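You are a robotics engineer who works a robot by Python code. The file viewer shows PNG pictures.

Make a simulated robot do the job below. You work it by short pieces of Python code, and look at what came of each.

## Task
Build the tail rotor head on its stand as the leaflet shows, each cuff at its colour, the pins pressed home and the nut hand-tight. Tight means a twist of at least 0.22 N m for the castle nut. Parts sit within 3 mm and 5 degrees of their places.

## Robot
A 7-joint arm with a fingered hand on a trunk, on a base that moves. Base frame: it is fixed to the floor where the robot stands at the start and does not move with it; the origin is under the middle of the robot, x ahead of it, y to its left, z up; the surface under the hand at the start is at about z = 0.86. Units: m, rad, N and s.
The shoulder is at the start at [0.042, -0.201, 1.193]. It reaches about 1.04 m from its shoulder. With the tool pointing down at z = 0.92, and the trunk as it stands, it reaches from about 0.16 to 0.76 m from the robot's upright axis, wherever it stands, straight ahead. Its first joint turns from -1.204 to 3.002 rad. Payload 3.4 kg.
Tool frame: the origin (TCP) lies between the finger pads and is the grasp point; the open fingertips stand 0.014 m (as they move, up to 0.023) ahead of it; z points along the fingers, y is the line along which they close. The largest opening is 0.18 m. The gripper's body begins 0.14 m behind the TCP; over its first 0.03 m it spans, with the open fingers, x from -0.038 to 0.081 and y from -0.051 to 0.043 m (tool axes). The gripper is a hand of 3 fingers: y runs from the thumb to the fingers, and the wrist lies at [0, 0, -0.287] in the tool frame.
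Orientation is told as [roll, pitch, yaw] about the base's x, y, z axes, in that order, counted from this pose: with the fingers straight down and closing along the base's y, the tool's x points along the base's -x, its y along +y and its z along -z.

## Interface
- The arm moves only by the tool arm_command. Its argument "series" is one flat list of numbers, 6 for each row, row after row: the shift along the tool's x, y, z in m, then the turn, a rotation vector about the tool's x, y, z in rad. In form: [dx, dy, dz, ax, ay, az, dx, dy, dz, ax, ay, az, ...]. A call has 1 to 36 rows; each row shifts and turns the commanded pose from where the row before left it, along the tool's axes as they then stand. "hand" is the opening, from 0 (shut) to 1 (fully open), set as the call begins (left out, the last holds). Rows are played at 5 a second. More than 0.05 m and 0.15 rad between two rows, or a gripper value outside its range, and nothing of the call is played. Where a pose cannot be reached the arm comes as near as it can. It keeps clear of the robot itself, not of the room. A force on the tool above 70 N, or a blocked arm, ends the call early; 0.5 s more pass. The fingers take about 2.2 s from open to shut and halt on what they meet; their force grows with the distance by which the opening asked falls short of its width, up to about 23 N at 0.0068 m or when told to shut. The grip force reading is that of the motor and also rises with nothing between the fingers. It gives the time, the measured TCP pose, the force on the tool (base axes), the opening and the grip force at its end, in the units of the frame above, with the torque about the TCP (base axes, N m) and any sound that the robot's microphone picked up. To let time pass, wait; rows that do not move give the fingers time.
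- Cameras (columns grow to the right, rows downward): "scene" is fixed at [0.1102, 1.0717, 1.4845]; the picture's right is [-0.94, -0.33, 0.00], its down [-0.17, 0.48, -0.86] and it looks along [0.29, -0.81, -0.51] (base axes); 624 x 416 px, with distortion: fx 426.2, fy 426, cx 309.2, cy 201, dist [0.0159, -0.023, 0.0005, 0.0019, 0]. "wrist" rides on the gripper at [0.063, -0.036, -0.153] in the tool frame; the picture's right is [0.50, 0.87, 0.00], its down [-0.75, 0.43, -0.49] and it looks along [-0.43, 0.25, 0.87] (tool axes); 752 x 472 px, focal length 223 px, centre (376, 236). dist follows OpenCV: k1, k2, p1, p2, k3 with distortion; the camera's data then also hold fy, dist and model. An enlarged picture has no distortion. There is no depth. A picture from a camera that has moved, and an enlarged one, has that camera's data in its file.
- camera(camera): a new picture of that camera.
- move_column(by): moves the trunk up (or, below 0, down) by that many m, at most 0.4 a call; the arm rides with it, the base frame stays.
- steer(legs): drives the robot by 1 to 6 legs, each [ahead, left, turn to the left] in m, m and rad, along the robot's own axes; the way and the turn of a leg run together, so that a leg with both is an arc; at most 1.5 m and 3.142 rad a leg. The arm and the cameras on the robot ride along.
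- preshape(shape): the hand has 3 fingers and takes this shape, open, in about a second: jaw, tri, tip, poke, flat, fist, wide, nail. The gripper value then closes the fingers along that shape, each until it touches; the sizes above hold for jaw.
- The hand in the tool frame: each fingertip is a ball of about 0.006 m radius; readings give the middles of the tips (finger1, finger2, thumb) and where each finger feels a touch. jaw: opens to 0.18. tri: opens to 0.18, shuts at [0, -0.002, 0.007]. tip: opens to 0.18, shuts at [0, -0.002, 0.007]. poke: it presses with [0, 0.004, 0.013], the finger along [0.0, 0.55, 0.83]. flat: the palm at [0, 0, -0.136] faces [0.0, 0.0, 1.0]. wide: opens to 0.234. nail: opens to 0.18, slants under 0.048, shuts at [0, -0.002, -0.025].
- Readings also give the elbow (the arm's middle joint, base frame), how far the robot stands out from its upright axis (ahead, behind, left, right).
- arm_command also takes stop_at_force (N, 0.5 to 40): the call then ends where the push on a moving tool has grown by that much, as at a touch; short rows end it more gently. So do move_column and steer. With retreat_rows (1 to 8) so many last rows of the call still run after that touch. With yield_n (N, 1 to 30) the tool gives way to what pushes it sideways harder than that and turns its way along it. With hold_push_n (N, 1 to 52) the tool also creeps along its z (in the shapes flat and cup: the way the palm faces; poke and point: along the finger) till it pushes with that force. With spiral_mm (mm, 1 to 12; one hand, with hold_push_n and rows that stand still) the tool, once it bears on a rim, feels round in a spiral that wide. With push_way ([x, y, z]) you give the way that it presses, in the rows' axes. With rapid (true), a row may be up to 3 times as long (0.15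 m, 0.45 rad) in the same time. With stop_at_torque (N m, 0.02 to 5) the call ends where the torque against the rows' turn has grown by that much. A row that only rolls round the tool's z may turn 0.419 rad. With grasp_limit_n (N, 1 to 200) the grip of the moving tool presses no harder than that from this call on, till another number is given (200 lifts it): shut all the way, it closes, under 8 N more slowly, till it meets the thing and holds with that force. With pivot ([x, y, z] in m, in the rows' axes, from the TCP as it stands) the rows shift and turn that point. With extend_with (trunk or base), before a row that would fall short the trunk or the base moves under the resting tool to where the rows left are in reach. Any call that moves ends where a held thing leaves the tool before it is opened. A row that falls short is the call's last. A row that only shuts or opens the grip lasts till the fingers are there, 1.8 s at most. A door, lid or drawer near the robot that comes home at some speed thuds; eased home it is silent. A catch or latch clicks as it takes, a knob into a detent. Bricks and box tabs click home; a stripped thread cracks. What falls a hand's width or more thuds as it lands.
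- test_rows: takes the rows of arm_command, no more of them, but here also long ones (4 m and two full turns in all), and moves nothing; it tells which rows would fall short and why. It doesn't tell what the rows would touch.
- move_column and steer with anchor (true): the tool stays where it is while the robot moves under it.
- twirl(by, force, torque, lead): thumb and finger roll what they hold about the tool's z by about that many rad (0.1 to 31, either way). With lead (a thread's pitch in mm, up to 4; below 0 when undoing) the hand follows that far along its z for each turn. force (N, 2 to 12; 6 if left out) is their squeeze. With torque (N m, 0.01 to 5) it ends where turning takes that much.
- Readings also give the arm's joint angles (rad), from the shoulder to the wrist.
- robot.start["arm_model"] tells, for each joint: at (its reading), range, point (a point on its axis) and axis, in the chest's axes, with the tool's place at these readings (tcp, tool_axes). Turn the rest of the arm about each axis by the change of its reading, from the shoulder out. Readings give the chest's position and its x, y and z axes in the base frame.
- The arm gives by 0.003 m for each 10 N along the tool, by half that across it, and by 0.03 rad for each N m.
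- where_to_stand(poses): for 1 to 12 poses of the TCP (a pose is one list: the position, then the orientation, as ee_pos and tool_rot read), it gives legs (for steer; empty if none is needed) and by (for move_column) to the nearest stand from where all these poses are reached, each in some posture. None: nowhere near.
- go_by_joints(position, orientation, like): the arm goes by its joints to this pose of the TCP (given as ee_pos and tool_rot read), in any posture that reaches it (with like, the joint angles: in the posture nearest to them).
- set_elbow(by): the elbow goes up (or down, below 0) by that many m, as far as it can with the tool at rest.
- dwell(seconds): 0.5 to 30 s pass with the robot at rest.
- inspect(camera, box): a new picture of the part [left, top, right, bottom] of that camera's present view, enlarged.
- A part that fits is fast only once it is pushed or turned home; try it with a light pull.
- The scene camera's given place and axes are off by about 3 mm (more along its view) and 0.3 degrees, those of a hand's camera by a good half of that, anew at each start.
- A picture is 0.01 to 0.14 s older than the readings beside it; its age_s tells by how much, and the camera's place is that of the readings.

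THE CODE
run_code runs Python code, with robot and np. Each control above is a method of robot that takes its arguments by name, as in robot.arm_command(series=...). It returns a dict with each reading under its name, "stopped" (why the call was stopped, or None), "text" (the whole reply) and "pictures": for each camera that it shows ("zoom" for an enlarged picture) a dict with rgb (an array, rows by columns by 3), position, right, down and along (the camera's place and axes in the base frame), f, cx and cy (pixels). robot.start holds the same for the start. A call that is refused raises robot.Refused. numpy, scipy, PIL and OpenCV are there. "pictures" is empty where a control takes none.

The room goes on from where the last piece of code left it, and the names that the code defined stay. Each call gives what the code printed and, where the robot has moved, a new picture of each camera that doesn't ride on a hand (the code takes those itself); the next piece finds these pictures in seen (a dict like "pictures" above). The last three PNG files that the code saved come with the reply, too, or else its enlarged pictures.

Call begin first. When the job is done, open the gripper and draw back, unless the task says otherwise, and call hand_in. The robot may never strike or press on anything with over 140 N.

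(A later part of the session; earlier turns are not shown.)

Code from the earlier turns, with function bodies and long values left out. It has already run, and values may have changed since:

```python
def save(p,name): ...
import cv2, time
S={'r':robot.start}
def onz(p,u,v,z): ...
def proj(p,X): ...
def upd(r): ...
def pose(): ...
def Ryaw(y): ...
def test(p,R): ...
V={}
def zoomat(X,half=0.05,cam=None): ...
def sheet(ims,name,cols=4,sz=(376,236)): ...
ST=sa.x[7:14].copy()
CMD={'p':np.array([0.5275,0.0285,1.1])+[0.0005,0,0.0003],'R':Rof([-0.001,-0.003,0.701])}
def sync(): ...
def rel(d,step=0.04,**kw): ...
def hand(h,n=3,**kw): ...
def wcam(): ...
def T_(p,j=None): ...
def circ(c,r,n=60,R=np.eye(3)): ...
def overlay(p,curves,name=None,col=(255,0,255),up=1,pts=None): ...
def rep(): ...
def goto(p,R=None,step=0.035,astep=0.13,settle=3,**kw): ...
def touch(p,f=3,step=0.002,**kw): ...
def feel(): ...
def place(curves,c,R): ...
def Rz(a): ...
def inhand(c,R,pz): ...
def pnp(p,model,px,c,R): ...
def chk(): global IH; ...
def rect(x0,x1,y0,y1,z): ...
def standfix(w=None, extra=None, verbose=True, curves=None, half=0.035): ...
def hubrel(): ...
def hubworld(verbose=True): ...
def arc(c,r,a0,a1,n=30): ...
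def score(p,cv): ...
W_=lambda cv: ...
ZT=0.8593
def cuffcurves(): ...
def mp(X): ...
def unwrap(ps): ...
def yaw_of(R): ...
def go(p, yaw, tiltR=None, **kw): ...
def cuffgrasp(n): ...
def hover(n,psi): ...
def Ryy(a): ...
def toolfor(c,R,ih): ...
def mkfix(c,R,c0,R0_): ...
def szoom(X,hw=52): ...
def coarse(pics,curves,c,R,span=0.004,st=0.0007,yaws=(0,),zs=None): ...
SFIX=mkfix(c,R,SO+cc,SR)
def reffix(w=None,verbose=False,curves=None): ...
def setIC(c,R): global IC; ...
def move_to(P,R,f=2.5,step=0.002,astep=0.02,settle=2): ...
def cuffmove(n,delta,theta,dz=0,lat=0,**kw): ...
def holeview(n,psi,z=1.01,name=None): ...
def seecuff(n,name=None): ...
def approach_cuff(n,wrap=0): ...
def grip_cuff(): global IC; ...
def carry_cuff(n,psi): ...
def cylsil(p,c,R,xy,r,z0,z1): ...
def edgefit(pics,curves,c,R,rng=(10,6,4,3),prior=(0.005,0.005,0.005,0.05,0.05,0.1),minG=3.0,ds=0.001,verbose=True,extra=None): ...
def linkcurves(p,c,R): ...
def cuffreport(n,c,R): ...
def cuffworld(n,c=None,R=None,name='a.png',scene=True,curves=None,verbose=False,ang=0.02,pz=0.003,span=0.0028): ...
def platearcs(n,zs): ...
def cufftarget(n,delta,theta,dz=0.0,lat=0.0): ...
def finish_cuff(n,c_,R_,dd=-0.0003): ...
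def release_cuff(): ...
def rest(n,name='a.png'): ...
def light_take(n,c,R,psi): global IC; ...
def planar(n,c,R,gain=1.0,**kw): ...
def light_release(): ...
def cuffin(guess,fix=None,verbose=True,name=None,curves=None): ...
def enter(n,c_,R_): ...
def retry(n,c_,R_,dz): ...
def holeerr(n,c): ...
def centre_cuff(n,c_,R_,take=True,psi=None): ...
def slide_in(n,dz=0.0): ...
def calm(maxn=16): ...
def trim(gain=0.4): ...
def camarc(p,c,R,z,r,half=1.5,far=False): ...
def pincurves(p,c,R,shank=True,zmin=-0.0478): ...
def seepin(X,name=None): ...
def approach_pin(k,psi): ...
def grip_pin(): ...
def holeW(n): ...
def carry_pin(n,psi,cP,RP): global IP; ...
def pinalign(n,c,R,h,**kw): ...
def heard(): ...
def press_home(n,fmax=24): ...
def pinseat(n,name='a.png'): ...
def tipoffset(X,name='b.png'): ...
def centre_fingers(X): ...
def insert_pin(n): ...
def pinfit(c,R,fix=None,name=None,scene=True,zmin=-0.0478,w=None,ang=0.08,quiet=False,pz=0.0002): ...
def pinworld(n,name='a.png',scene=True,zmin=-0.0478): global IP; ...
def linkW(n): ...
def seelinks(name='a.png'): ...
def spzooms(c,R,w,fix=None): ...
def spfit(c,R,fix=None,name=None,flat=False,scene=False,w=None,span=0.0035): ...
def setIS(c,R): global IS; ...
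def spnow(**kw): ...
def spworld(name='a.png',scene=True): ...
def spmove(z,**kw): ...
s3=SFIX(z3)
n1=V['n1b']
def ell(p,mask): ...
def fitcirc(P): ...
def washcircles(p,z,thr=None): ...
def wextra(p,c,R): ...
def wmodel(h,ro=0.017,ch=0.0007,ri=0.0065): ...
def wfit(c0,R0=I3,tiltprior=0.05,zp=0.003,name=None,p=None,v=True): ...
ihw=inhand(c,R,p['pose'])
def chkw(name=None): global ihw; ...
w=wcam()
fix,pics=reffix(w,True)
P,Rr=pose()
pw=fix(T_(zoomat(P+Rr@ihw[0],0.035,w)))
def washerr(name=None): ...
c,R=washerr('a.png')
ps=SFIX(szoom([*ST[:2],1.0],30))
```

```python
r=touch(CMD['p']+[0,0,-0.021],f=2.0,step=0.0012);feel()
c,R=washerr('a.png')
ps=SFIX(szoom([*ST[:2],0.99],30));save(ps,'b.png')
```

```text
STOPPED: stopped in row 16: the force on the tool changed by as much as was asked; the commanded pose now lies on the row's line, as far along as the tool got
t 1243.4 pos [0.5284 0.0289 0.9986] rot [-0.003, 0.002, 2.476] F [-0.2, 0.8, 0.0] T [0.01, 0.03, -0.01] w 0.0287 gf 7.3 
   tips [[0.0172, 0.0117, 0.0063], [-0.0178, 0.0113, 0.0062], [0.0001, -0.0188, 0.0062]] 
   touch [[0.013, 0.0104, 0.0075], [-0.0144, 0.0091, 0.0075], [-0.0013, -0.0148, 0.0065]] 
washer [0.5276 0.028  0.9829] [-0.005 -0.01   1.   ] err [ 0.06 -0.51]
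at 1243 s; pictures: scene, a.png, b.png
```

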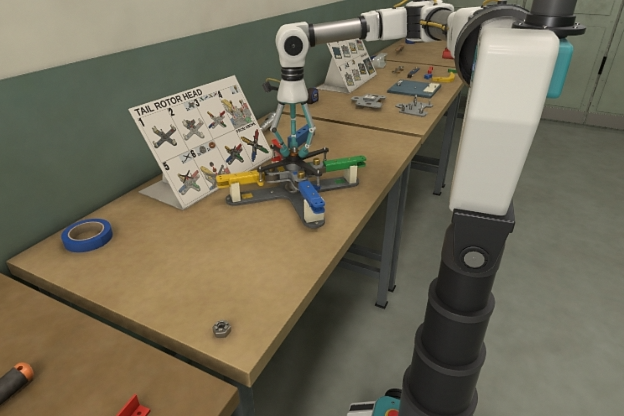

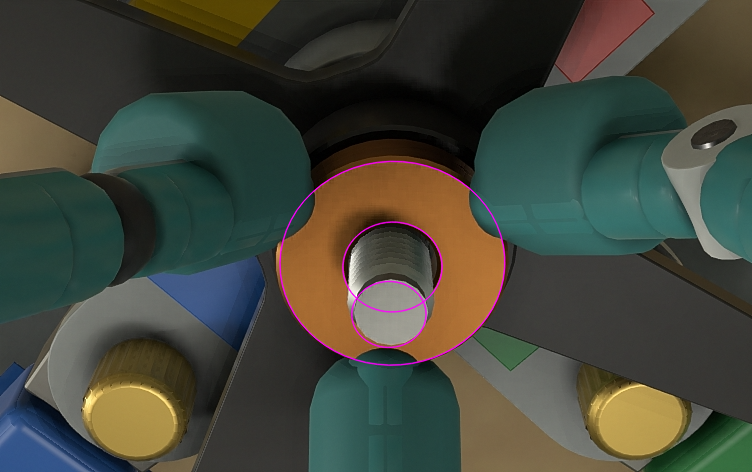

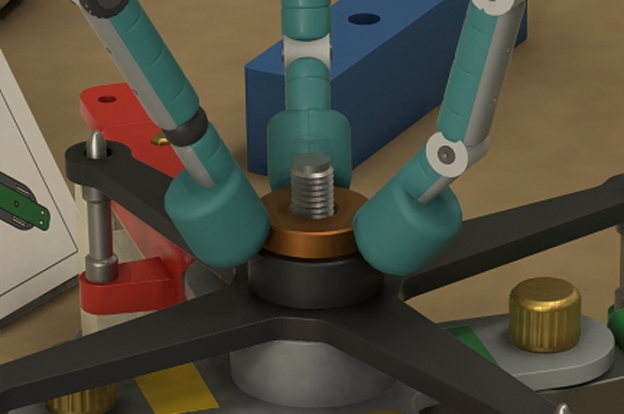

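```python
hand(0.28,6);feel()
rel([0,0,0.05],step=0.006);calm();print(heard())
ps=SFIX(szoom([*ST[:2],0.99],30));save(ps,'a.png')
go([0.52,0.12,1.07],2.3,step=0.02)
go([0.47,0.55,1.05],1.9,step=0.03)
go([0.459,0.586,0.93],1.9,step=0.02);calm();rep()
V['n2']=T_(zoomat([0.459,0.586,0.872],0.035));save(V['n2'],'b.png')
def hexm(af=0.030,h=0.013,ch=0.0007):
    r=(af/2-ch)/np.cos(np.pi/6);a=np.arange(7)*np.pi/3
    return [np.c_[r*np.cos(a),r*np.sin(a),np.full(7,h)]]
P=np.array([onz(n1,u,v,ZT+0.013) for u,v in [(345,100),(457,101),(505,208),(453,298),(351,296),(296,202)]]);cc=P.mean(0);print(cc,np.linalg.norm(P-cc,axis=1),np.degrees(np.arctan2(*(P-cc)[:,1::-1].T))%60)
```

```text
t 1245.6 pos [0.5283 0.0289 0.9985] rot [-0.003, 0.002, 2.476] F [-0.1, 0.02, 0.24] T [-0.02, 0.0, 0.0] w 0.051 gf 0.1 
   tips [[0.0268, 0.0159, 0.0072], [-0.0272, 0.0166, 0.0082], [0.0001, -0.0312, 0.007]] 
   touch None 
[]
1259.2 [-1.4  2.1  1.6  1.3 -6.9  1. ] [0.0439, 0.3864, 1.3415] [0.0082, -0.0011, 1.0] [0.0429, 0.3864, 0.004] [1.4, -0.044, -1.674, 1.365, -1.733, 1.443, 1.098]
[0.4585 0.5863 0.8723] [0.0172 0.0179 0.0169 0.017  0.0174 0.0171] [23.5563 23.4896 23.396  23.5528 23.7697 25.4367]
at 1259 s; pictures: scene, a.png, b.png
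```

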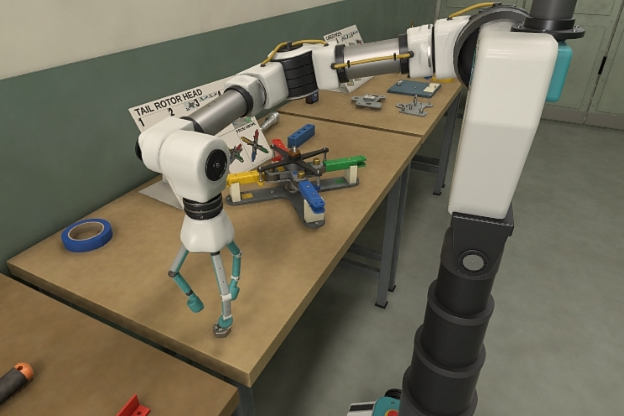

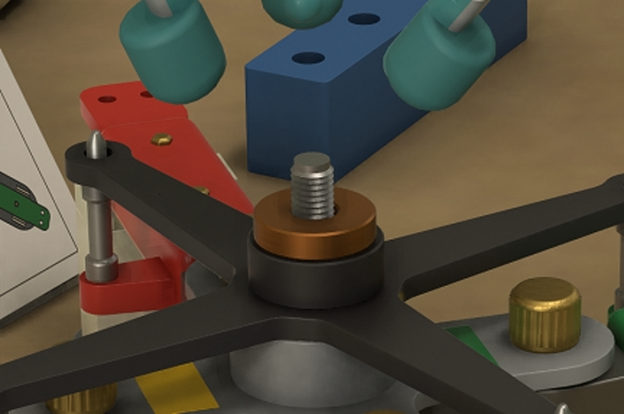

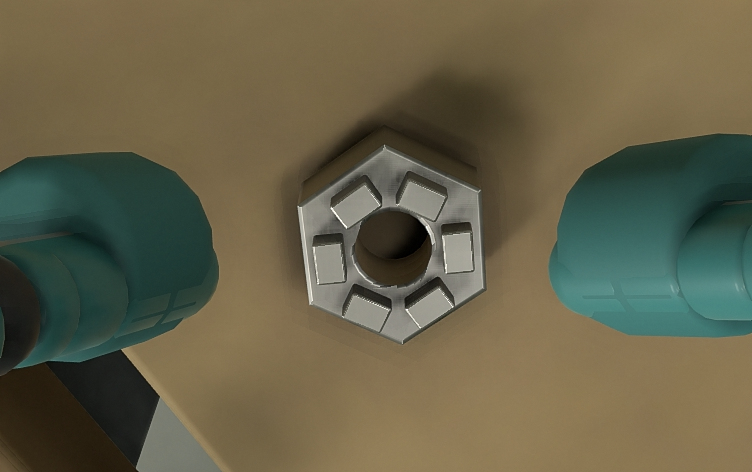

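```python
def nutm(h=0.013,hc=0.017,r0=0.0080,r1=0.0126,wd=0.0032,af=0.030):
    cv=hexm(af,h,0.0003)
    for k in range(6):
        a=np.pi/6+k*np.pi/3
        cv.append(np.array([[r0,-wd,hc],[r1,-wd,hc],[r1,wd,hc],[r0,wd,hc],[r0,-wd,hc]])@Rz(a).T)
    return cv
def nutside(p,c,R,h=0.013,af=0.030):
    cam=R.T@(p['position']-c);out=[];r=af/2/np.cos(np.pi/6)
    for k in range(6):
        a=k*np.pi/3;n=np.array([np.cos(a+np.pi/6),np.sin(a+np.pi/6)])
        if cam[:2]@n-af/2>0.25*abs(cam[2])*0.5:
            out.append(np.array([[r*np.cos(a),r*np.sin(a),0.0004],[r*np.cos(a+np.pi/3),r*np.sin(a+np.pi/3),0.0004]]))
    return out
ims=[]
for p in (n1,V['n2'],s3):
    c0=np.array([0.4585,0.5863,ZT]);R0=Rz(np.radians(23.6))
    c,R=coarse([p],nutm(),c0,R0,span=0.0028,zs=np.array([0.]))
    c,R=edgefit([p],nutm(),c,R,rng=(4,3,3),prior=(0.003,0.003,0.0001,0.001,0.001,0.05));print(c,np.degrees(np.arctan2(R[1,0],R[0,0])))
    im=overlay(p,place(nutm()+nutside(p,c,R),c,R),up=3);u=(proj(p,c+[0,0,0.01])[0]*3).astype(int);hw=400 if p is not s3 else 240
    ims.append(im[max(0,u[1]-hw):u[1]+hw,u[0]-hw:u[0]+hw])
sheet(ims,'a.png',3,(520,520))
```

```text
edgefit n 184 inl 121 med 0.5 dx [ 0.2  0.4  0.   0.2 -0.   6. ]
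[0.4587 0.5867 0.8593] 23.944393222388936
edgefit n 181 inl 126 med 0.58 dx [ 0.1 -0.   0.   0.2 -0.1  4.2]
[0.4579 0.5849 0.8593] 23.8410078102385
edgefit n 186 inl 145 med 0.52 dx [ 0.7  0.1  0.  -0.1 -0.1  3.2]
[0.462  0.585  0.8593] 23.7813600696668
at 1259 s; pictures: a.png
```

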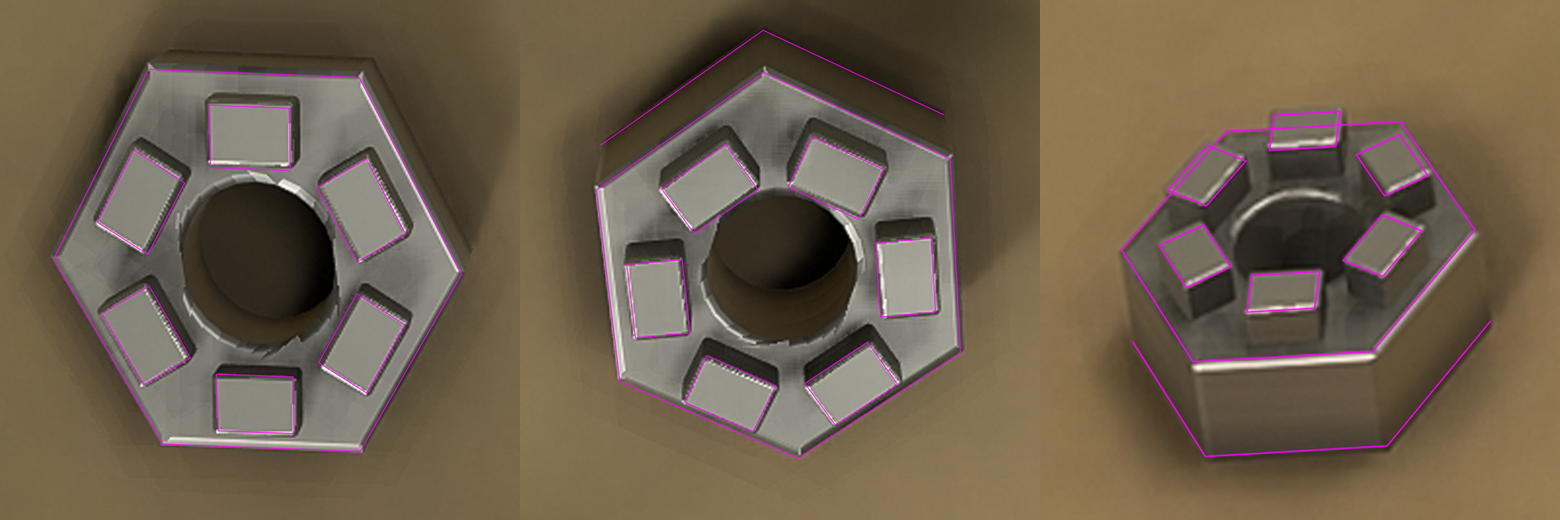

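```python
def nutfit(c0,R0,p=None,tp=0.05,zp=0.003,name=None,v=False,span=0.0028,yaws=(0,)):
    p=p or T_(zoomat(c0+R0@[0,0,0.012],0.035))
    c,R=coarse([p],nutm(),c0,R0,span=span,zs=np.array([-0.001,0,0.001]) if zp>0.0005 else np.array([0.]),yaws=yaws)
    c,R=edgefit([p],nutm(),c,R,rng=(5,4,3,3),prior=(0.003,0.003,zp,tp,tp,0.08),verbose=v,extra=nutside)
    if name: overlay(p,place(nutm()+nutside(p,c,R),c,R),name)
    return c,R,p
def nyaw(R): return np.degrees(np.arctan2(R[1,0],R[0,0]))
N0=np.array([0.4582,0.5856,ZT]);NR=Rz(np.radians(23.85));YN=np.radians(143.85)
hand(0.25,2)
go([*N0[:2],0.91],YN,step=0.01);trim();go([*N0[:2],0.893],YN,step=0.005);calm();feel()
c,R,p=nutfit(N0,NR,tp=0.001,zp=0.0002,name='a.png',v=True);print(c,nyaw(R));P,Rr=pose();print(P+Rr@[0,0,0.007],CMD['p'])
```

```text
cmd/meas differ [   4.     1.8   10.6  581.8 1286.8 -498.6]
big offset [   5.     4.     9.5  582.2 1279.6 -510.3]
cmd/meas differ [   7.     1.4   52.6 -386.4  425.4 -686.5]
t 1270.3 pos [0.4652 0.587  0.9455] rot [0.56, 0.081, 1.826] F [0.12, -0.17, 0.01] T [0.03, 0.0, 0.0] w 0.045 gf 0.1 
   tips [[0.0247, 0.0153, 0.0083], [-0.0247, 0.0144, 0.0071], [-0.0003, -0.0285, 0.0068]] 
   touch None 
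edgefit n 144 inl 88 med 0.91 dx [-0.   0.3  0.2 -0.3 -0.1  0.9]
[0.4575 0.5852 0.8595] 23.904027565678597
[0.4687 0.5884 0.9514] [0.4582 0.5856 0.893 ]
at 1270 s; pictures: scene, a.png
```

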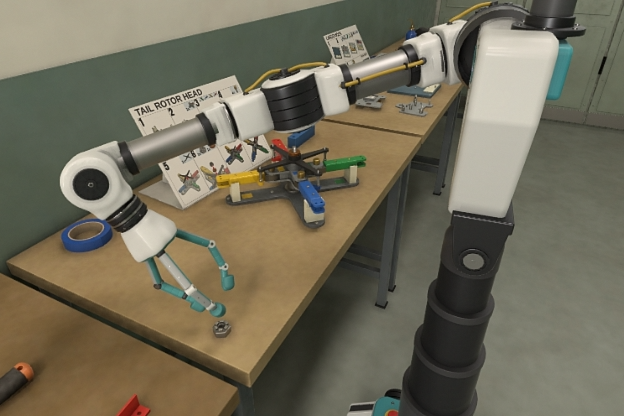

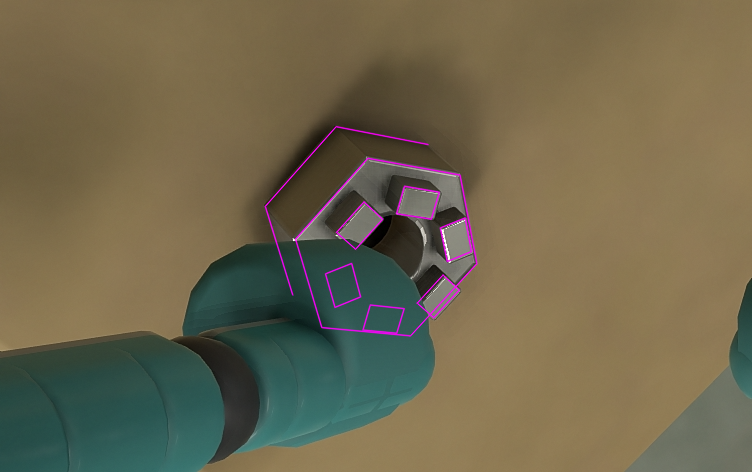

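```python
print(S['r']['text']);print(list(S.keys()))
import types
def gnames(f):
    out=set();st=[f.__code__]
    while st:
        c_=st.pop();out|=set(c_.co_names);st+=[k for k in c_.co_consts if isinstance(k,types.CodeType)]
    return out
G_=globals();used={}
for k_,f_ in list(G_.items()):
    if isinstance(f_,types.FunctionType) and f_.__globals__ is G_:
        for n_ in gnames(f_):
            if n_ in G_ and not callable(G_[n_]) and not isinstance(G_[n_],types.ModuleType): used.setdefault(n_,[]).append(k_)
for k_,v_ in used.items(): print(k_,v_[:8])
print(R0)
```

```text
t: 1270.3
ee_pos: [0.4652, 0.587, 0.9455]
tool_rot: [0.56, 0.081, 1.826]
force: [-1.2, 0.6, 0.1]
mean force: [0.12, -0.17, 0.01]
ft_torque: [0.03, 0.0, 0.0]
grip_width: 0.045
gripper_force: 0.1
shape: tip
fingertips: [[0.0247, 0.0153, 0.0083], [-0.0247, 0.0144, 0.0071], [-0.0003, -0.0285, 0.0068]]
joint angles: [1.302, -0.4, -1.595, 0.403, -1.508, 1.883, 0.606]
elbow: [0.389, 0.3671, 1.2487]
trunk travel left (down, up): [-0.447, 0.096]
robot x, y, heading: [0.0429, 0.3865, 0.004]
stands out: [0.671, 0.283, 0.315, 0.278]
chest position: [0.0451, 0.3888, 1.3427]
chest axes: [[1.0, 0.0004, -0.0081], [-0.0004, 1.0, 0.0003], [0.0081, -0.0003, 1.0]]
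['r']
R0 ['Rof', 'rpyof', 'hubin']
S ['upd', 'pose', 'brief', 'yawnow', 'chest', 'rep', 'feel', 'hubin']
robot ['play', 'test', 'wcam', 'zoom', 'calm']
CMD ['play', 'goto', 'sync', 'rel', 'err', 'touch', 'go', 'trim']
PT ['fk_chest']
AX ['fk_chest']
TA0 ['fk_chest']
TCP0 ['fk_chest']
Q0 ['fk_chest']
HALF ['ik']
MID ['ik']
x ['ik', 'solve', 'solve2', 'locate', 'bundle', 'pnp']
RNG ['ik', 'margin', 'iks']
rng ['iks']
CAL ['calview', 'solve2']
PATCH ['calview', 'quad', 'solve', 'locate']
OBS ['solve', 'solve2']
names ['solve']
ANG ['patchpts', 'armF', 'hubpts', 'hubcurves', 'standfix', 'reffix', 'holeview', 'planar']
s6 ['solve2']
DC ['locate', 'C_', 'T_']
ST ['locate', 'armF', 'hubworld', 'spmove', 'washerr']
oh ['L']
Rh ['L']
HUBC ['hubin', 'hubrel', 'hubworld', 'cuffworld']
IH ['chk']
SO ['standfix', 'hubrel', 'hubworld', 'reffix', 'spworld']
SR ['standfix', 'hubrel', 'hubworld', 'reffix', 'holeview']
STANDC ['standfix']
IH0 ['hubrel']
c_ ['fitcirc', 'hexm']
Ry ['W_']
o ['W_']
a ['T']
xy ['T']
XG ['cuffgrasp']
CP ['cuffgrasp', 'seecuff', 'hover', 'approach_cuff']
YG ['cuffgrasp']
CUFFC ['seecuff', 'cuffin', 'cuffworld', 'enter', 'retry']
ZT ['seecuff', 'approach_cuff', 'seepin', 'approach_pin', 'tipoffset']
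sc ['szoom']
HUBW ['reffix', 'cuffworld', 'holeview', 'planar', 'holeerr', 'holeW']
REFC ['reffix']
IC ['cuffworld', 'setIC', 'cuffmove', 'grip_cuff', 'carry_cuff']
IC0 ['grip_cuff']
LP ['linkcurves', 'seelinks']
CUFFC2 ['rest', 'enter', 'retry', 'centre_cuff']
ICL ['light_take']
PL ['seepin', 'approach_pin', 'pinfit', 'pinworld', 'pinalign', 'tipoffset']
PINC ['seepin', 'pinfit', 'tipoffset']
I3 ['seepin', 'pinseat', 'tipoffset']
PIN ['approach_pin']
IP ['carry_pin', 'pinworld']
SPC ['spfit']
IS ['setIS', 'spnow', 'spmove']
RSt ['spworld', 'spmove']
LK ['spworld']
ihw ['chkw', 'washerr']
[[ 0.9164 -0.4003  0.    ]
 [ 0.4003  0.9164  0.    ]
 [ 0.      0.      1.    ]]
at 1270 s; pictures: none, as the robot has not moved
```

```python
R0=np.diag([-1.,1.,-1.])
print(Ryaw(0.3).round(3),pose())
sync();CMD['yaw']=1.826
print(test([0.46,0.585,1.0],1.9))
goto(pose()[0]+[0,0,0.05],CMD['R'],step=0.01)
goto(np.array([0.46,0.585,1.0]),Ryaw(1.9),step=0.01,astep=0.06);CMD['yaw']=1.9
calm();rep();feel()
print([k for k in V.keys()])
```

```text
[[-0.955 -0.296  0.   ]
 [-0.296  0.955  0.   ]
 [ 0.     0.    -1.   ]] (array([0.4652, 0.587 , 0.9455]), array([[ 0.2516, -0.8307, -0.4967],
       [-0.9644, -0.1723, -0.2004],
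       [ 0.0809,  0.5294, -0.8445]]))
every row is in reach
fingertips at the last pose, as now bent (base frame): [[0.454, 0.557, 0.992], [0.438, 0.604, 0.993], [0.487, 0.595, 0.994]]
1277.2 [ 0.2  0.9  0.1 -5.  -7.  -4. ] [0.0435, 0.3859, 1.343] [0.0079, -0.0011, 1.0] [0.0429, 0.3864, 0.004] [1.443, -0.033, -1.552, 1.407, -1.716, 1.578, 1.112]
t 1277.2 pos [0.4602 0.5859 1.0001] rot [-0.005, 0.007, 1.896] F [0.01, 0.28, 0.1] T [-0.01, 0.01, 0.03] w 0.045 gf 0.0 
   tips [[0.0247, 0.0153, 0.0083], [-0.0247, 0.0144, 0.0071], [-0.0003, -0.0285, 0.0068]] 
   touch None 
['s1', 's2', 'm1', 'm2', 'cg', 'cr', 'cy', 'y1', 'y2', 'y2b', 'y3', 'y4', 'pa', 'pb', 'pin1', 'h1', 'h2', 'h3', 'sp1', 'n1', 'hd', 'hd2', 'c1', 'c1z', 'pn1', 'pns', 'w1', 'n1b', 'w2', 'w2s', 'w3', 'w4', 'n2']
at 1277 s; pictures: scene
```

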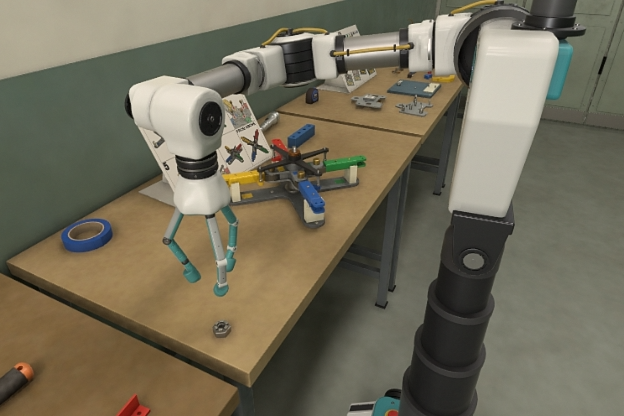

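```python
s0=robot.start['pictures']['scene']['rgb'].astype(float);s1_=seen['scene']['rgb'].astype(float)
df=np.clip(np.abs(cv2.GaussianBlur(s0-s1_*s0.mean()/s1_.mean(),(0,0),0.7))*4,0,255).astype(np.uint8)
sheet([s0.astype(np.uint8),df],'b.png',2,(780,520))
go([*N0[:2],0.92],YN,step=0.01);trim();go([*N0[:2],0.893],YN,step=0.005);calm();feel()
c,R,p=nutfit(N0,NR,tp=0.001,zp=0.0002,name='a.png',v=True);print(c,nyaw(R));P,Rr=pose();print(P+Rr@[0,0,0.007],CMD['p'])
```

```text
t 1283.5 pos [0.4582 0.5858 0.893 ] rot [-0.002, 0.008, 2.514] F [0.06, 0.03, 0.18] T [0.0, 0.0, -0.03] w 0.045 gf 0.1 
   tips [[0.0247, 0.0153, 0.0083], [-0.0247, 0.0144, 0.0071], [-0.0003, -0.0285, 0.0068]] 
   touch None 
edgefit n 181 inl 104 med 0.62 dx [-0.3  0.1  0.1  0.  -0.2  0.7]
[0.4579 0.5864 0.8594] 23.8911432688555
[0.4583 0.5858 0.886 ] [0.4582 0.5856 0.893 ]
at 1284 s; pictures: scene, b.png, a.png
```

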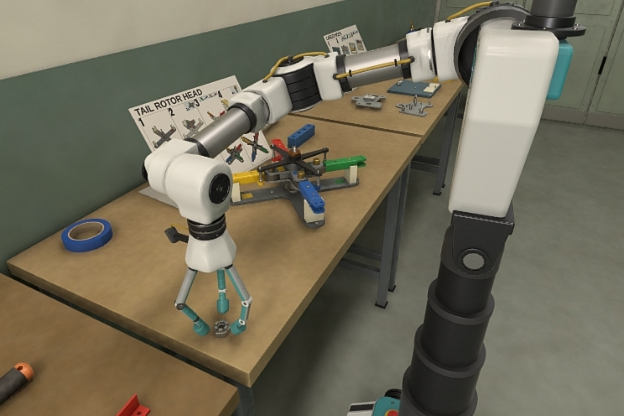

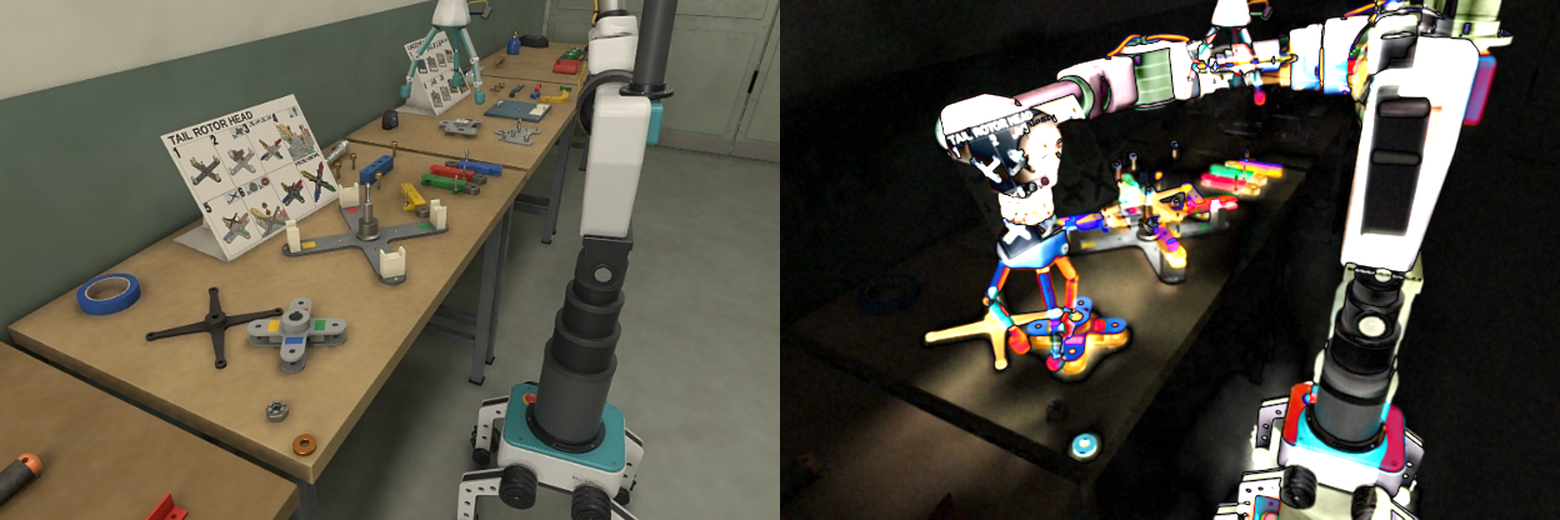

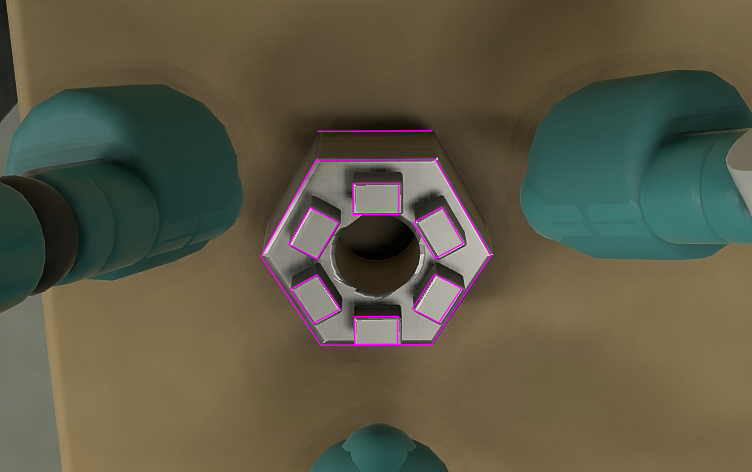

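```python
go([0.4580,0.5860,0.879],YN,step=0.004)
r=touch([*CMD['p'][:2],0.870],f=2,step=0.001);feel()
rel([0,0,0.0005])
hand(0,10,grasp_limit_n=12);feel()
c,R,p=nutfit(N0,NR,tp=0.02,zp=0.002,v=True);print(c,nyaw(R),R[:,2]);ihn=inhand(c,R,p['pose']);print(ihn)
rel([0,0,0.010],step=0.002);calm();feel()
def chkn(name=None):
    global ihn
    P,Rr=pose()
    c,R,p=nutfit(P+Rr@ihn[0],Rr@ihn[1],name=name);ihn=inhand(c,R,p['pose']);print('nut',c.round(4),R[:,2].round(3),round(nyaw(R),1),'inhand',ihn[0].round(4),ihn[1][:,2].round(3),'w',S['r']['grip_width'],S['r']['stopped']);return c,R,p
chkn('a.png')
save(szoom([*N0[:2],0.875],35),'b.png')
```

```text
STOPPED: stopped in row 7: the force on the tool changed by as much as was asked; the commanded pose now lies on the row's line, as far along as the tool got
t 1287.2 pos [0.4569 0.5856 0.8749] rot [0.001, 0.01, 2.513] F [-0.1, 0.2, -0.1] T [-0.01, -0.01, 0.0] w 0.0449 gf 0.1 
   tips [[0.0252, 0.0151, 0.0071], [-0.0247, 0.0144, 0.0071], [-0.0003, -0.0285, 0.0068]] 
   touch None 
t 1291.1 pos [0.4573 0.5858 0.8749] rot [0.0, 0.01, 2.513] F [0.0, -0.03, 0.14] T [-0.01, 0.01, 0.01] w 0.0267 gf 8.5 
   tips [[0.0153, 0.0099, 0.0072], [-0.0167, 0.0104, 0.0077], [-0.0004, -0.0181, 0.0072]] 
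   touch [[0.013, 0.0082, 0.0067], [-0.0126, 0.0078, 0.0067], [-0.0001, -0.0153, 0.0068]] 
edgefit n 172 inl 129 med 0.4 dx [  1.1   0.1   2.1  -4.6 -20.5  -9.4]
[0.4593 0.5857 0.8614] 23.316316753835228 [-0.0205  0.0047  0.9998]
(array([ 0.0015, -0.001 ,  0.0135]), array([[ 0.5101, -0.86  , -0.0094],
       [-0.86  , -0.5102,  0.0082],
       [-0.0119,  0.0039, -0.9999]]))
t 1294.0 pos [0.4578 0.5868 0.8839] rot [0.0, 0.01, 2.513] F [0.3, -0.13, -0.32] T [0.01, -0.01, 0.02] w 0.0268 gf 12.1 
   tips [[0.0158, 0.0103, 0.0072], [-0.0161, 0.0094, 0.0064], [-0.0004, -0.0181, 0.0072]] 
   touch [[0.0135, 0.008, 0.007], [-0.0126, 0.008, 0.006], [0.0002, -0.015, 0.0067]] 
nut [0.4587 0.5858 0.8706] [-0.005 -0.     1.   ] 23.6 inhand [0.0012 0.0003 0.0133] [ 0.006  0.003 -1.   ] w 0.0268 None
at 1294 s; pictures: scene, a.png, b.png
```

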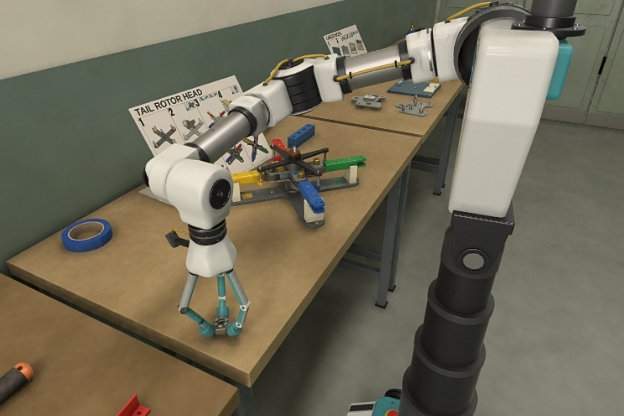

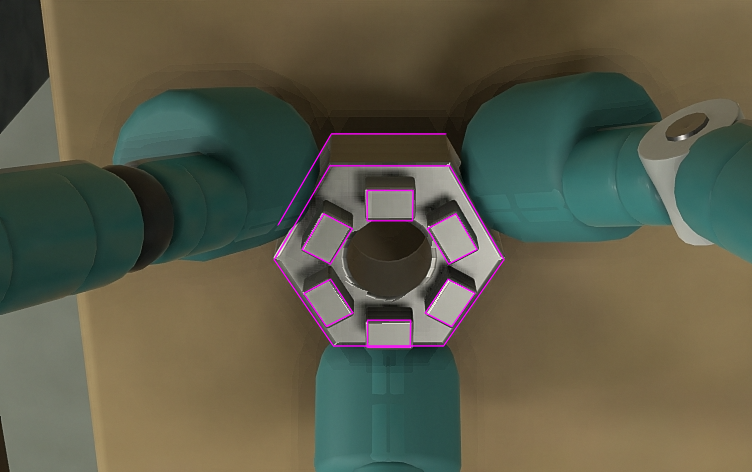

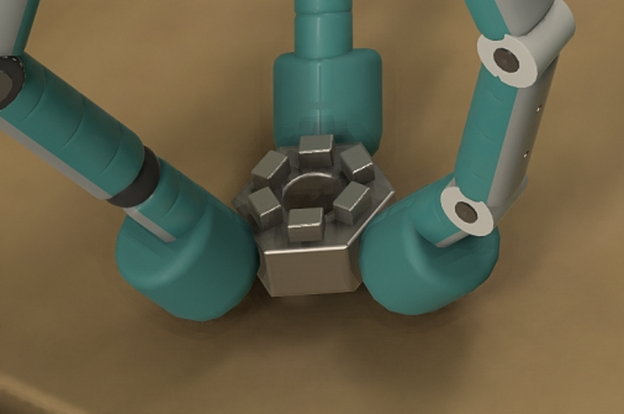

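```python
go([0.47,0.50,0.895],YN,step=0.006)
go([0.54,0.29,0.895],YN,step=0.007);chkn()
go([0.54,0.22,0.90],YN,step=0.006)
go([0.54,0.19,1.032],YN,step=0.007);chkn()
go([ST[0],ST[1],1.032],YN,step=0.006);trim();go([ST[0],ST[1],1.027],YN,step=0.002);calm();rep()
def nuterr(name=None,sname=None,yaws=(0,)):
    global ihn
    w=wcam();fix,pics=reffix(w)
    P,Rr=pose();pw0=T_(zoomat(P+Rr@ihn[0]+[0,0,0.012],0.035,w));pw=fix(pw0)
    c,R,_=nutfit(P+Rr@ihn[0],Rr@ihn[1],p=pw,yaws=yaws);print('wrist: nut',c.round(4),R[:,2].round(3),round(nyaw(R),1),'err',((c[:2]-ST[:2])*1000).round(2))
    ps=SFIX(szoom([*ST[:2],c[2]+0.003],30))
    c2,R2=edgefit([pw,ps],nutm(),c,R,rng=(5,4,3),prior=(0.003,0.003,0.003,0.05,0.05,0.05),verbose=False,extra=nutside);print('both: nut',c2.round(4),R2[:,2].round(3),'err',((c2[:2]-ST[:2])*1000).round(2))
    if name: overlay(pw,place(nutm()+nutside(pw,c2,R2),c2,R2)+[circ([*ST[:2],1.0055],0.005)],name)
    if sname: overlay(ps,place(nutm()+nutside(ps,c2,R2),c2,R2)+[circ([*ST[:2],1.0055],0.005)],sname,up=2)
    return c2,R2
c,R=nuterr('a.png','b.png');feel()
```

```text
nut [0.5401 0.2918 0.8806] [0.002 0.015 1.   ] 24.1 inhand [ 0.0004 -0.0017  0.0148] [ 0.003 -0.013 -1.   ] w 0.0261 None
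nut [0.5399 0.1925 1.0184] [0.002 0.007 1.   ] 23.8 inhand [ 0.0005 -0.0016  0.014 ] [ 0.007 -0.007 -1.   ] w 0.026 None
cmd/meas differ [-3.4  2.5  1.1 -5.9 -8.1  2.3]
1324.8 [ 0.3  2.2  0.6  3.5 -3.8  1.3] [0.0445, 0.38, 1.3327] [0.0085, -0.0057, 0.9999] [0.0429, 0.3864, 0.004] [1.613, 1.211, -1.655, 1.705, -1.569, 1.515, -0.449]
wrist: nut [0.5273 0.0305 1.014 ] [-0.007 -0.006  1.   ] 24.2 err [-0.16  2.02]
both: nut [0.5272 0.0303 1.0136] [-0.009  0.009  1.   ] err [-0.3   1.84]
t 1324.8 pos [0.5278 0.0307 1.0276] rot [-0.005, 0.001, 2.512] F [0.05, 0.08, -0.89] T [0.02, 0.02, 0.0] w 0.0269 gf 11.9 
   tips [[0.0166, 0.0094, 0.0065], [-0.0154, 0.0091, 0.006], [-0.0004, -0.0187, 0.0066]] 
   touch [[0.0135, 0.0071, 0.0071], [-0.0128, 0.0086, 0.0065], [0.0004, -0.0153, 0.0065]]
at 1325 s; pictures: scene, a.png, b.png
```

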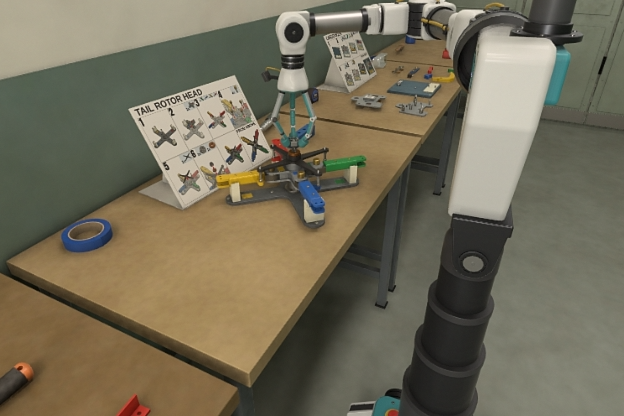

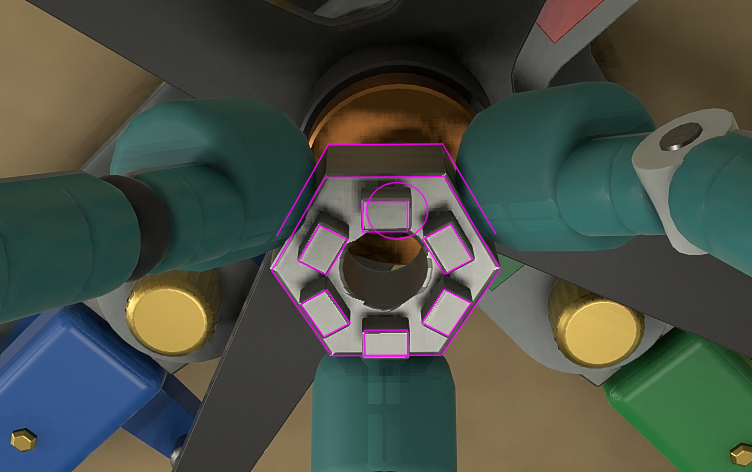

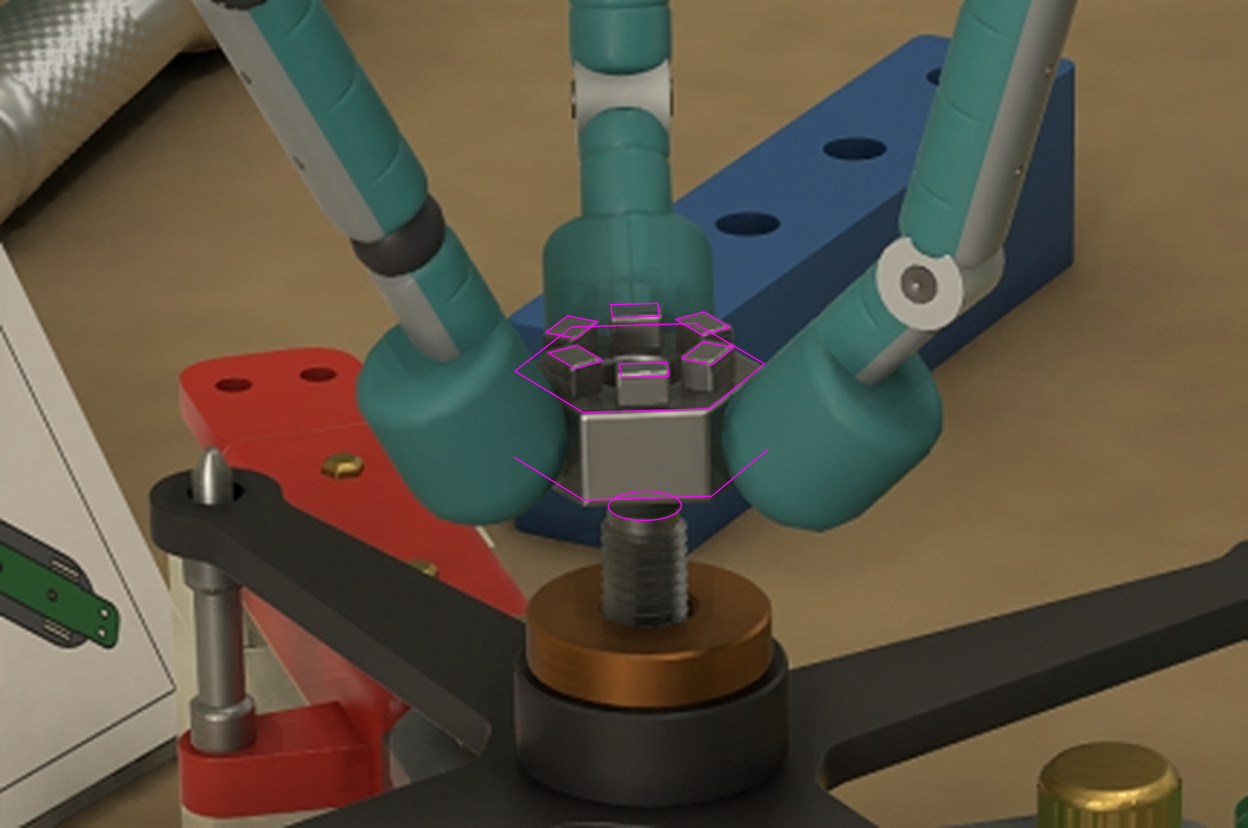

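```python
rel([0.0002,-0.0013,-0.0055],step=0.001);calm()
c,R=nuterr('a.png','b.png');feel();rep()
```

```text
wrist: nut [0.5278 0.0291 1.0082] [ 0.004 -0.     1.   ] 23.9 err [0.25 0.61]
both: nut [0.5276 0.029  1.0077] [0.001 0.008 1.   ] err [0.06 0.5 ]
t 1328.1 pos [0.5269 0.0281 1.0222] rot [-0.005, 0.001, 2.512] F [0.51, 0.13, -0.94] T [0.01, -0.01, 0.01] w 0.0266 gf 11.7 
   tips [[0.0166, 0.0094, 0.0065], [-0.0165, 0.0097, 0.0064], [0.0003, -0.0186, 0.007]] 
   touch [[0.0129, 0.0064, 0.0064], [-0.013, 0.007, 0.0071], [0.0, -0.015, 0.007]] 
1328.1 [-0.8  0.9  0.7  3.5 -3.8  1.3] [0.0445, 0.38, 1.3327] [0.0085, -0.0057, 0.9999] [0.0429, 0.3864, 0.004] [1.602, 1.211, -1.658, 1.702, -1.574, 1.504, -0.452]
at 1328 s; pictures: scene, a.png, b.png
```

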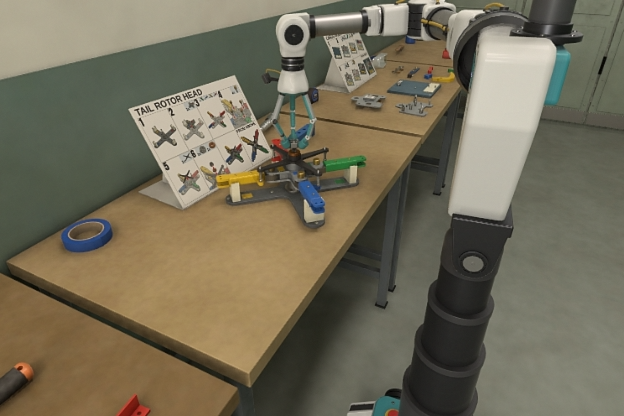

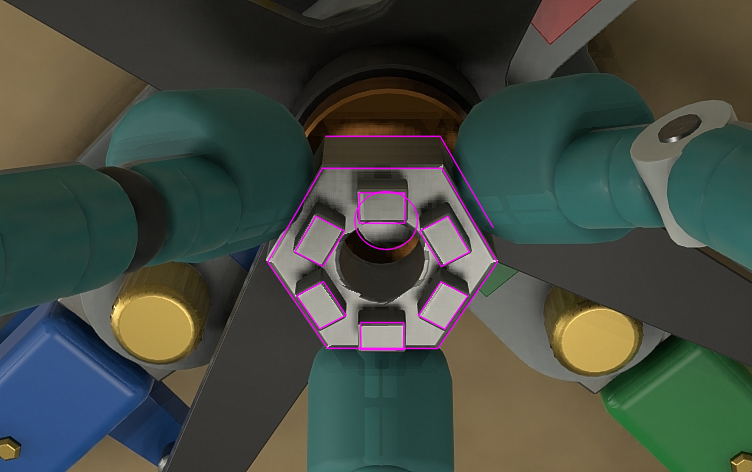

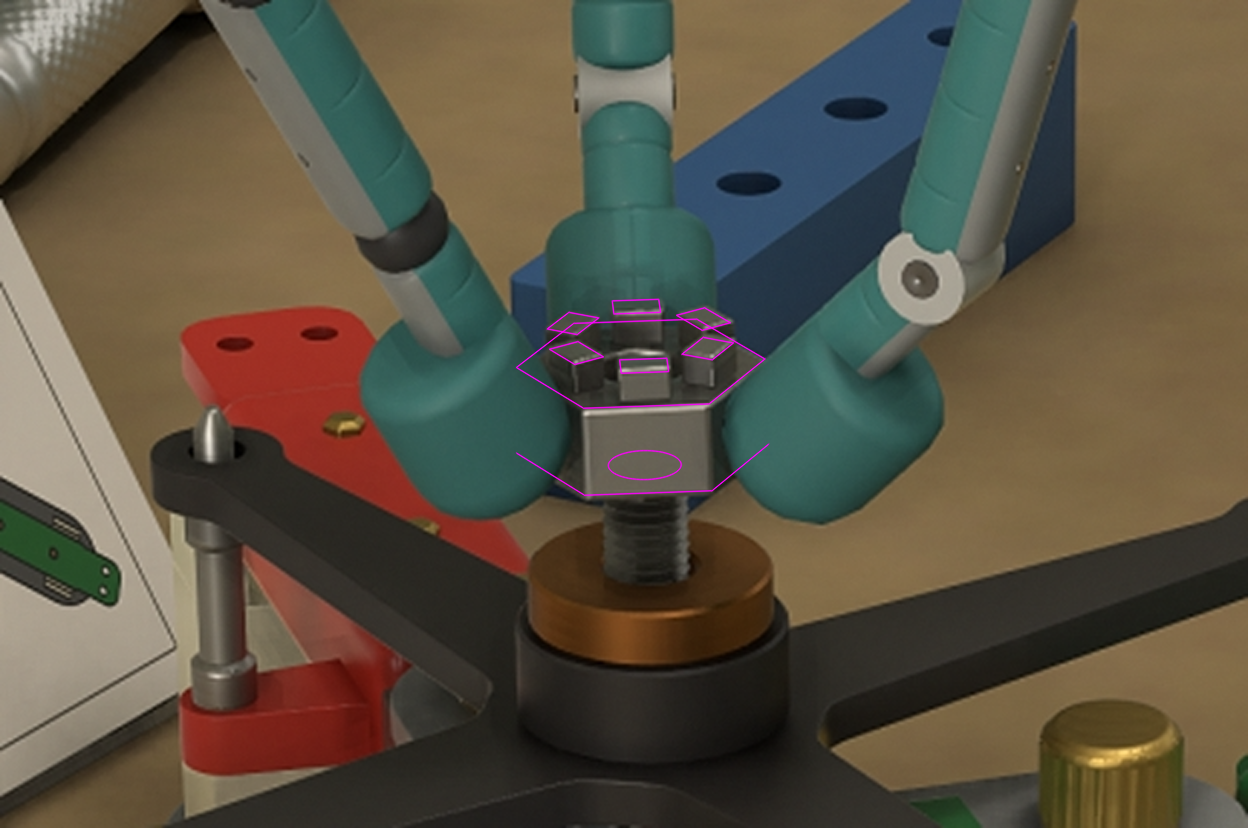

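```python
r=touch(CMD['p']+[0,-0.0003,-0.012],f=2.5,step=0.0008);feel();print(heard())
c,R=nuterr('a.png','b.png');rep();print(CMD)
```

```text
STOPPED: stopped in row 15: the force on the tool changed by as much as was asked; the commanded pose now lies on the row's line, as far along as the tool got
t 1331.6 pos [0.5266 0.0273 1.0128] rot [-0.005, 0.001, 2.512] F [0.8, -2.0, -0.8] T [-0.03, -0.06, -0.01] w 0.0266 gf 12.1 
   tips [[0.0166, 0.0094, 0.0065], [-0.016, 0.0088, 0.0069], [0.0003, -0.0186, 0.007]] 
   touch [[0.0131, 0.007, 0.0067], [-0.0135, 0.0076, 0.0071], [0.0005, -0.0146, 0.0065]] 
[]
wrist: nut [0.5284 0.028  0.9987] [-0.025  0.015  1.   ] 24.5 err [ 0.93 -0.51]
both: nut [0.5283 0.0278 0.9982] [-0.029  0.033  0.999] err [ 0.78 -0.72]
1331.6 [-1.1  0.3 -0.   3.5 -3.8  1.3] [0.045, 0.3788, 1.3337] [0.0087, -0.0063, 0.9999] [0.0429, 0.3864, 0.004] [1.587, 1.211, -1.662, 1.7, -1.583, 1.485, -0.45]
{'p': array([0.5277, 0.027 , 1.0128]), 'R': array([[ 0.8075, -0.5899,  0.    ],
       [-0.5899, -0.8075,  0.    ],
       [-0.    ,  0.    , -1.    ]]), 'yaw': np.float64(2.510656128993843)}
at 1332 s; pictures: scene, a.png, b.png
```

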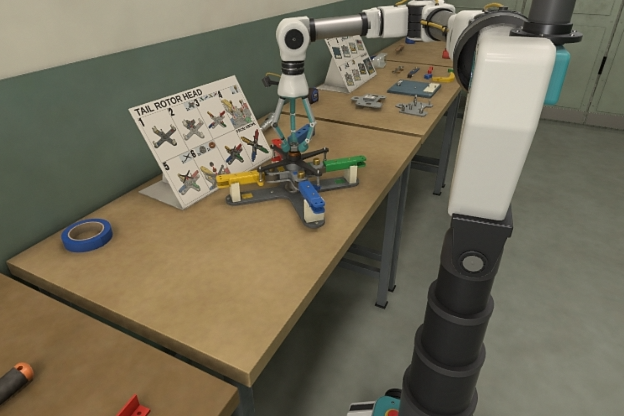

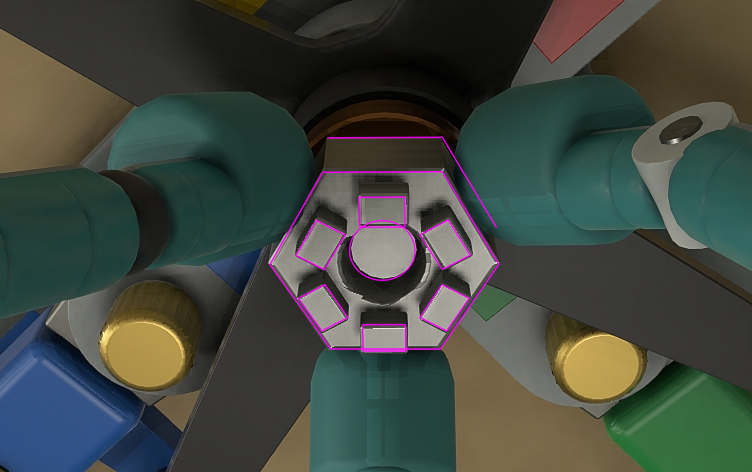

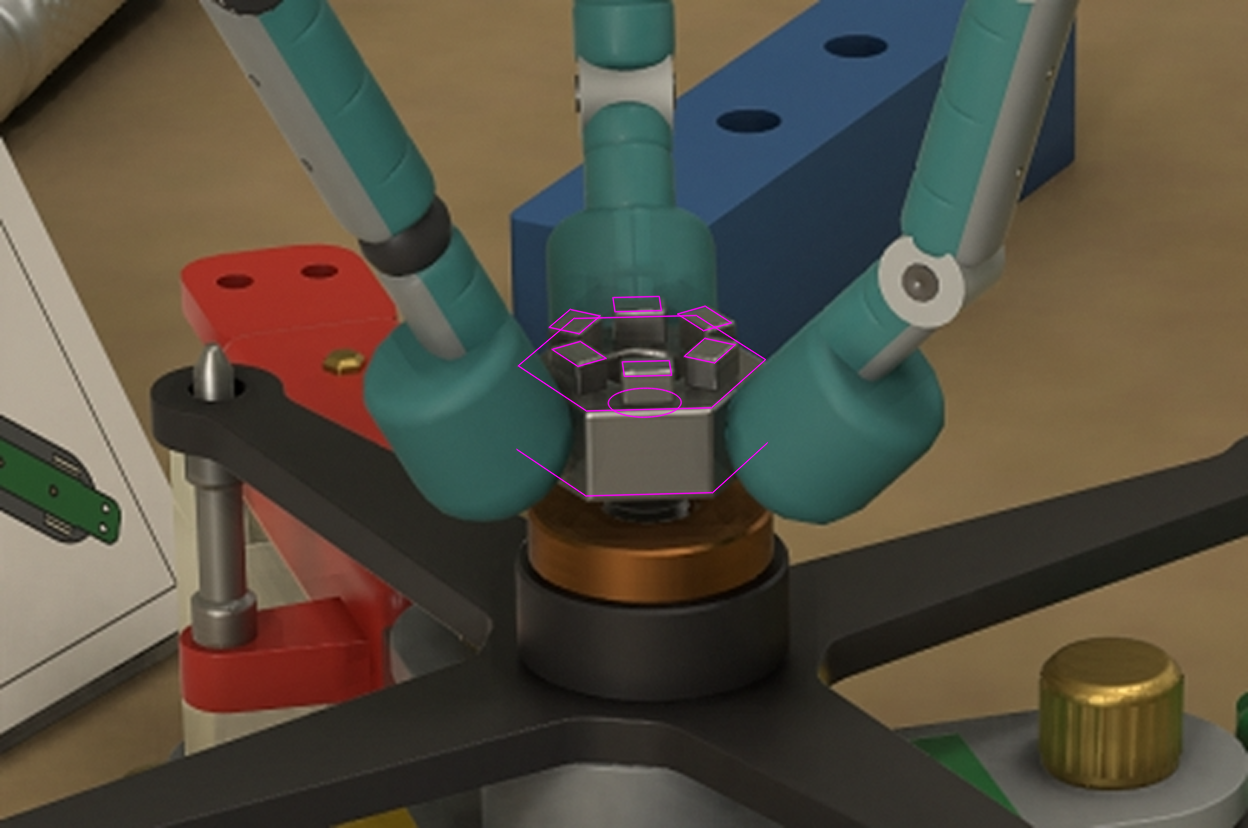

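```python
r=robot.dwell(seconds=2);upd(r);feel()
r=robot.arm_command(series=[0]*6*10,hold_push_n=3);upd(r);feel();print(r['text'][-300:])
c,R=nuterr('a.png','b.png')
```

```text
t 1333.6 pos [0.5265 0.0275 1.0129] rot [-0.005, 0.002, 2.511] F [1.9, -2.84, -1.08] T [-0.04, -0.04, -0.01] w 0.0266 gf 12.0 
   tips [[0.0166, 0.0094, 0.0065], [-0.0163, 0.0098, 0.0071], [0.0003, -0.0186, 0.007]] 
   touch [[0.0133, 0.0088, 0.0066], [-0.0134, 0.0081, 0.0071], [-0.0001, -0.0149, 0.0074]] 
t 1336.0 pos [0.5265 0.0276 1.0125] rot [0.001, -0.001, 2.511] F [1.47, -2.35, 2.22] T [-0.02, -0.07, 0.0] w 0.0266 gf 12.3 
   tips [[0.0166, 0.0094, 0.0065], [-0.0161, 0.01, 0.0058], [0.0003, -0.0186, 0.007]] 
   touch [[0.0123, 0.0079, 0.0064], [-0.0129, 0.0078, 0.0066], [-0.0002, -0.0148, 0.0067]] 
urn about the tool's z of: [3.316, -2.443]
trunk travel left (down, up): [-0.44, 0.102]
robot x, y, heading: [0.0429, 0.3864, 0.004]
stands out: [0.588, 0.287, 0.269, 0.628]
chest position: [0.0445, 0.3792, 1.3337]
chest axes: [[1.0, 0.0004, -0.0084], [-0.0004, 1.0, 0.006], [0.0084, -0.006, 0.9999]]
wrist: nut [0.5285 0.028  0.9988] [-0.024  0.015  1.   ] 24.4 err [ 0.94 -0.48]
both: nut [0.5283 0.0278 0.9982] [-0.03   0.027  0.999] err [ 0.77 -0.65]
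at 1336 s; pictures: scene, a.png, b.png
```

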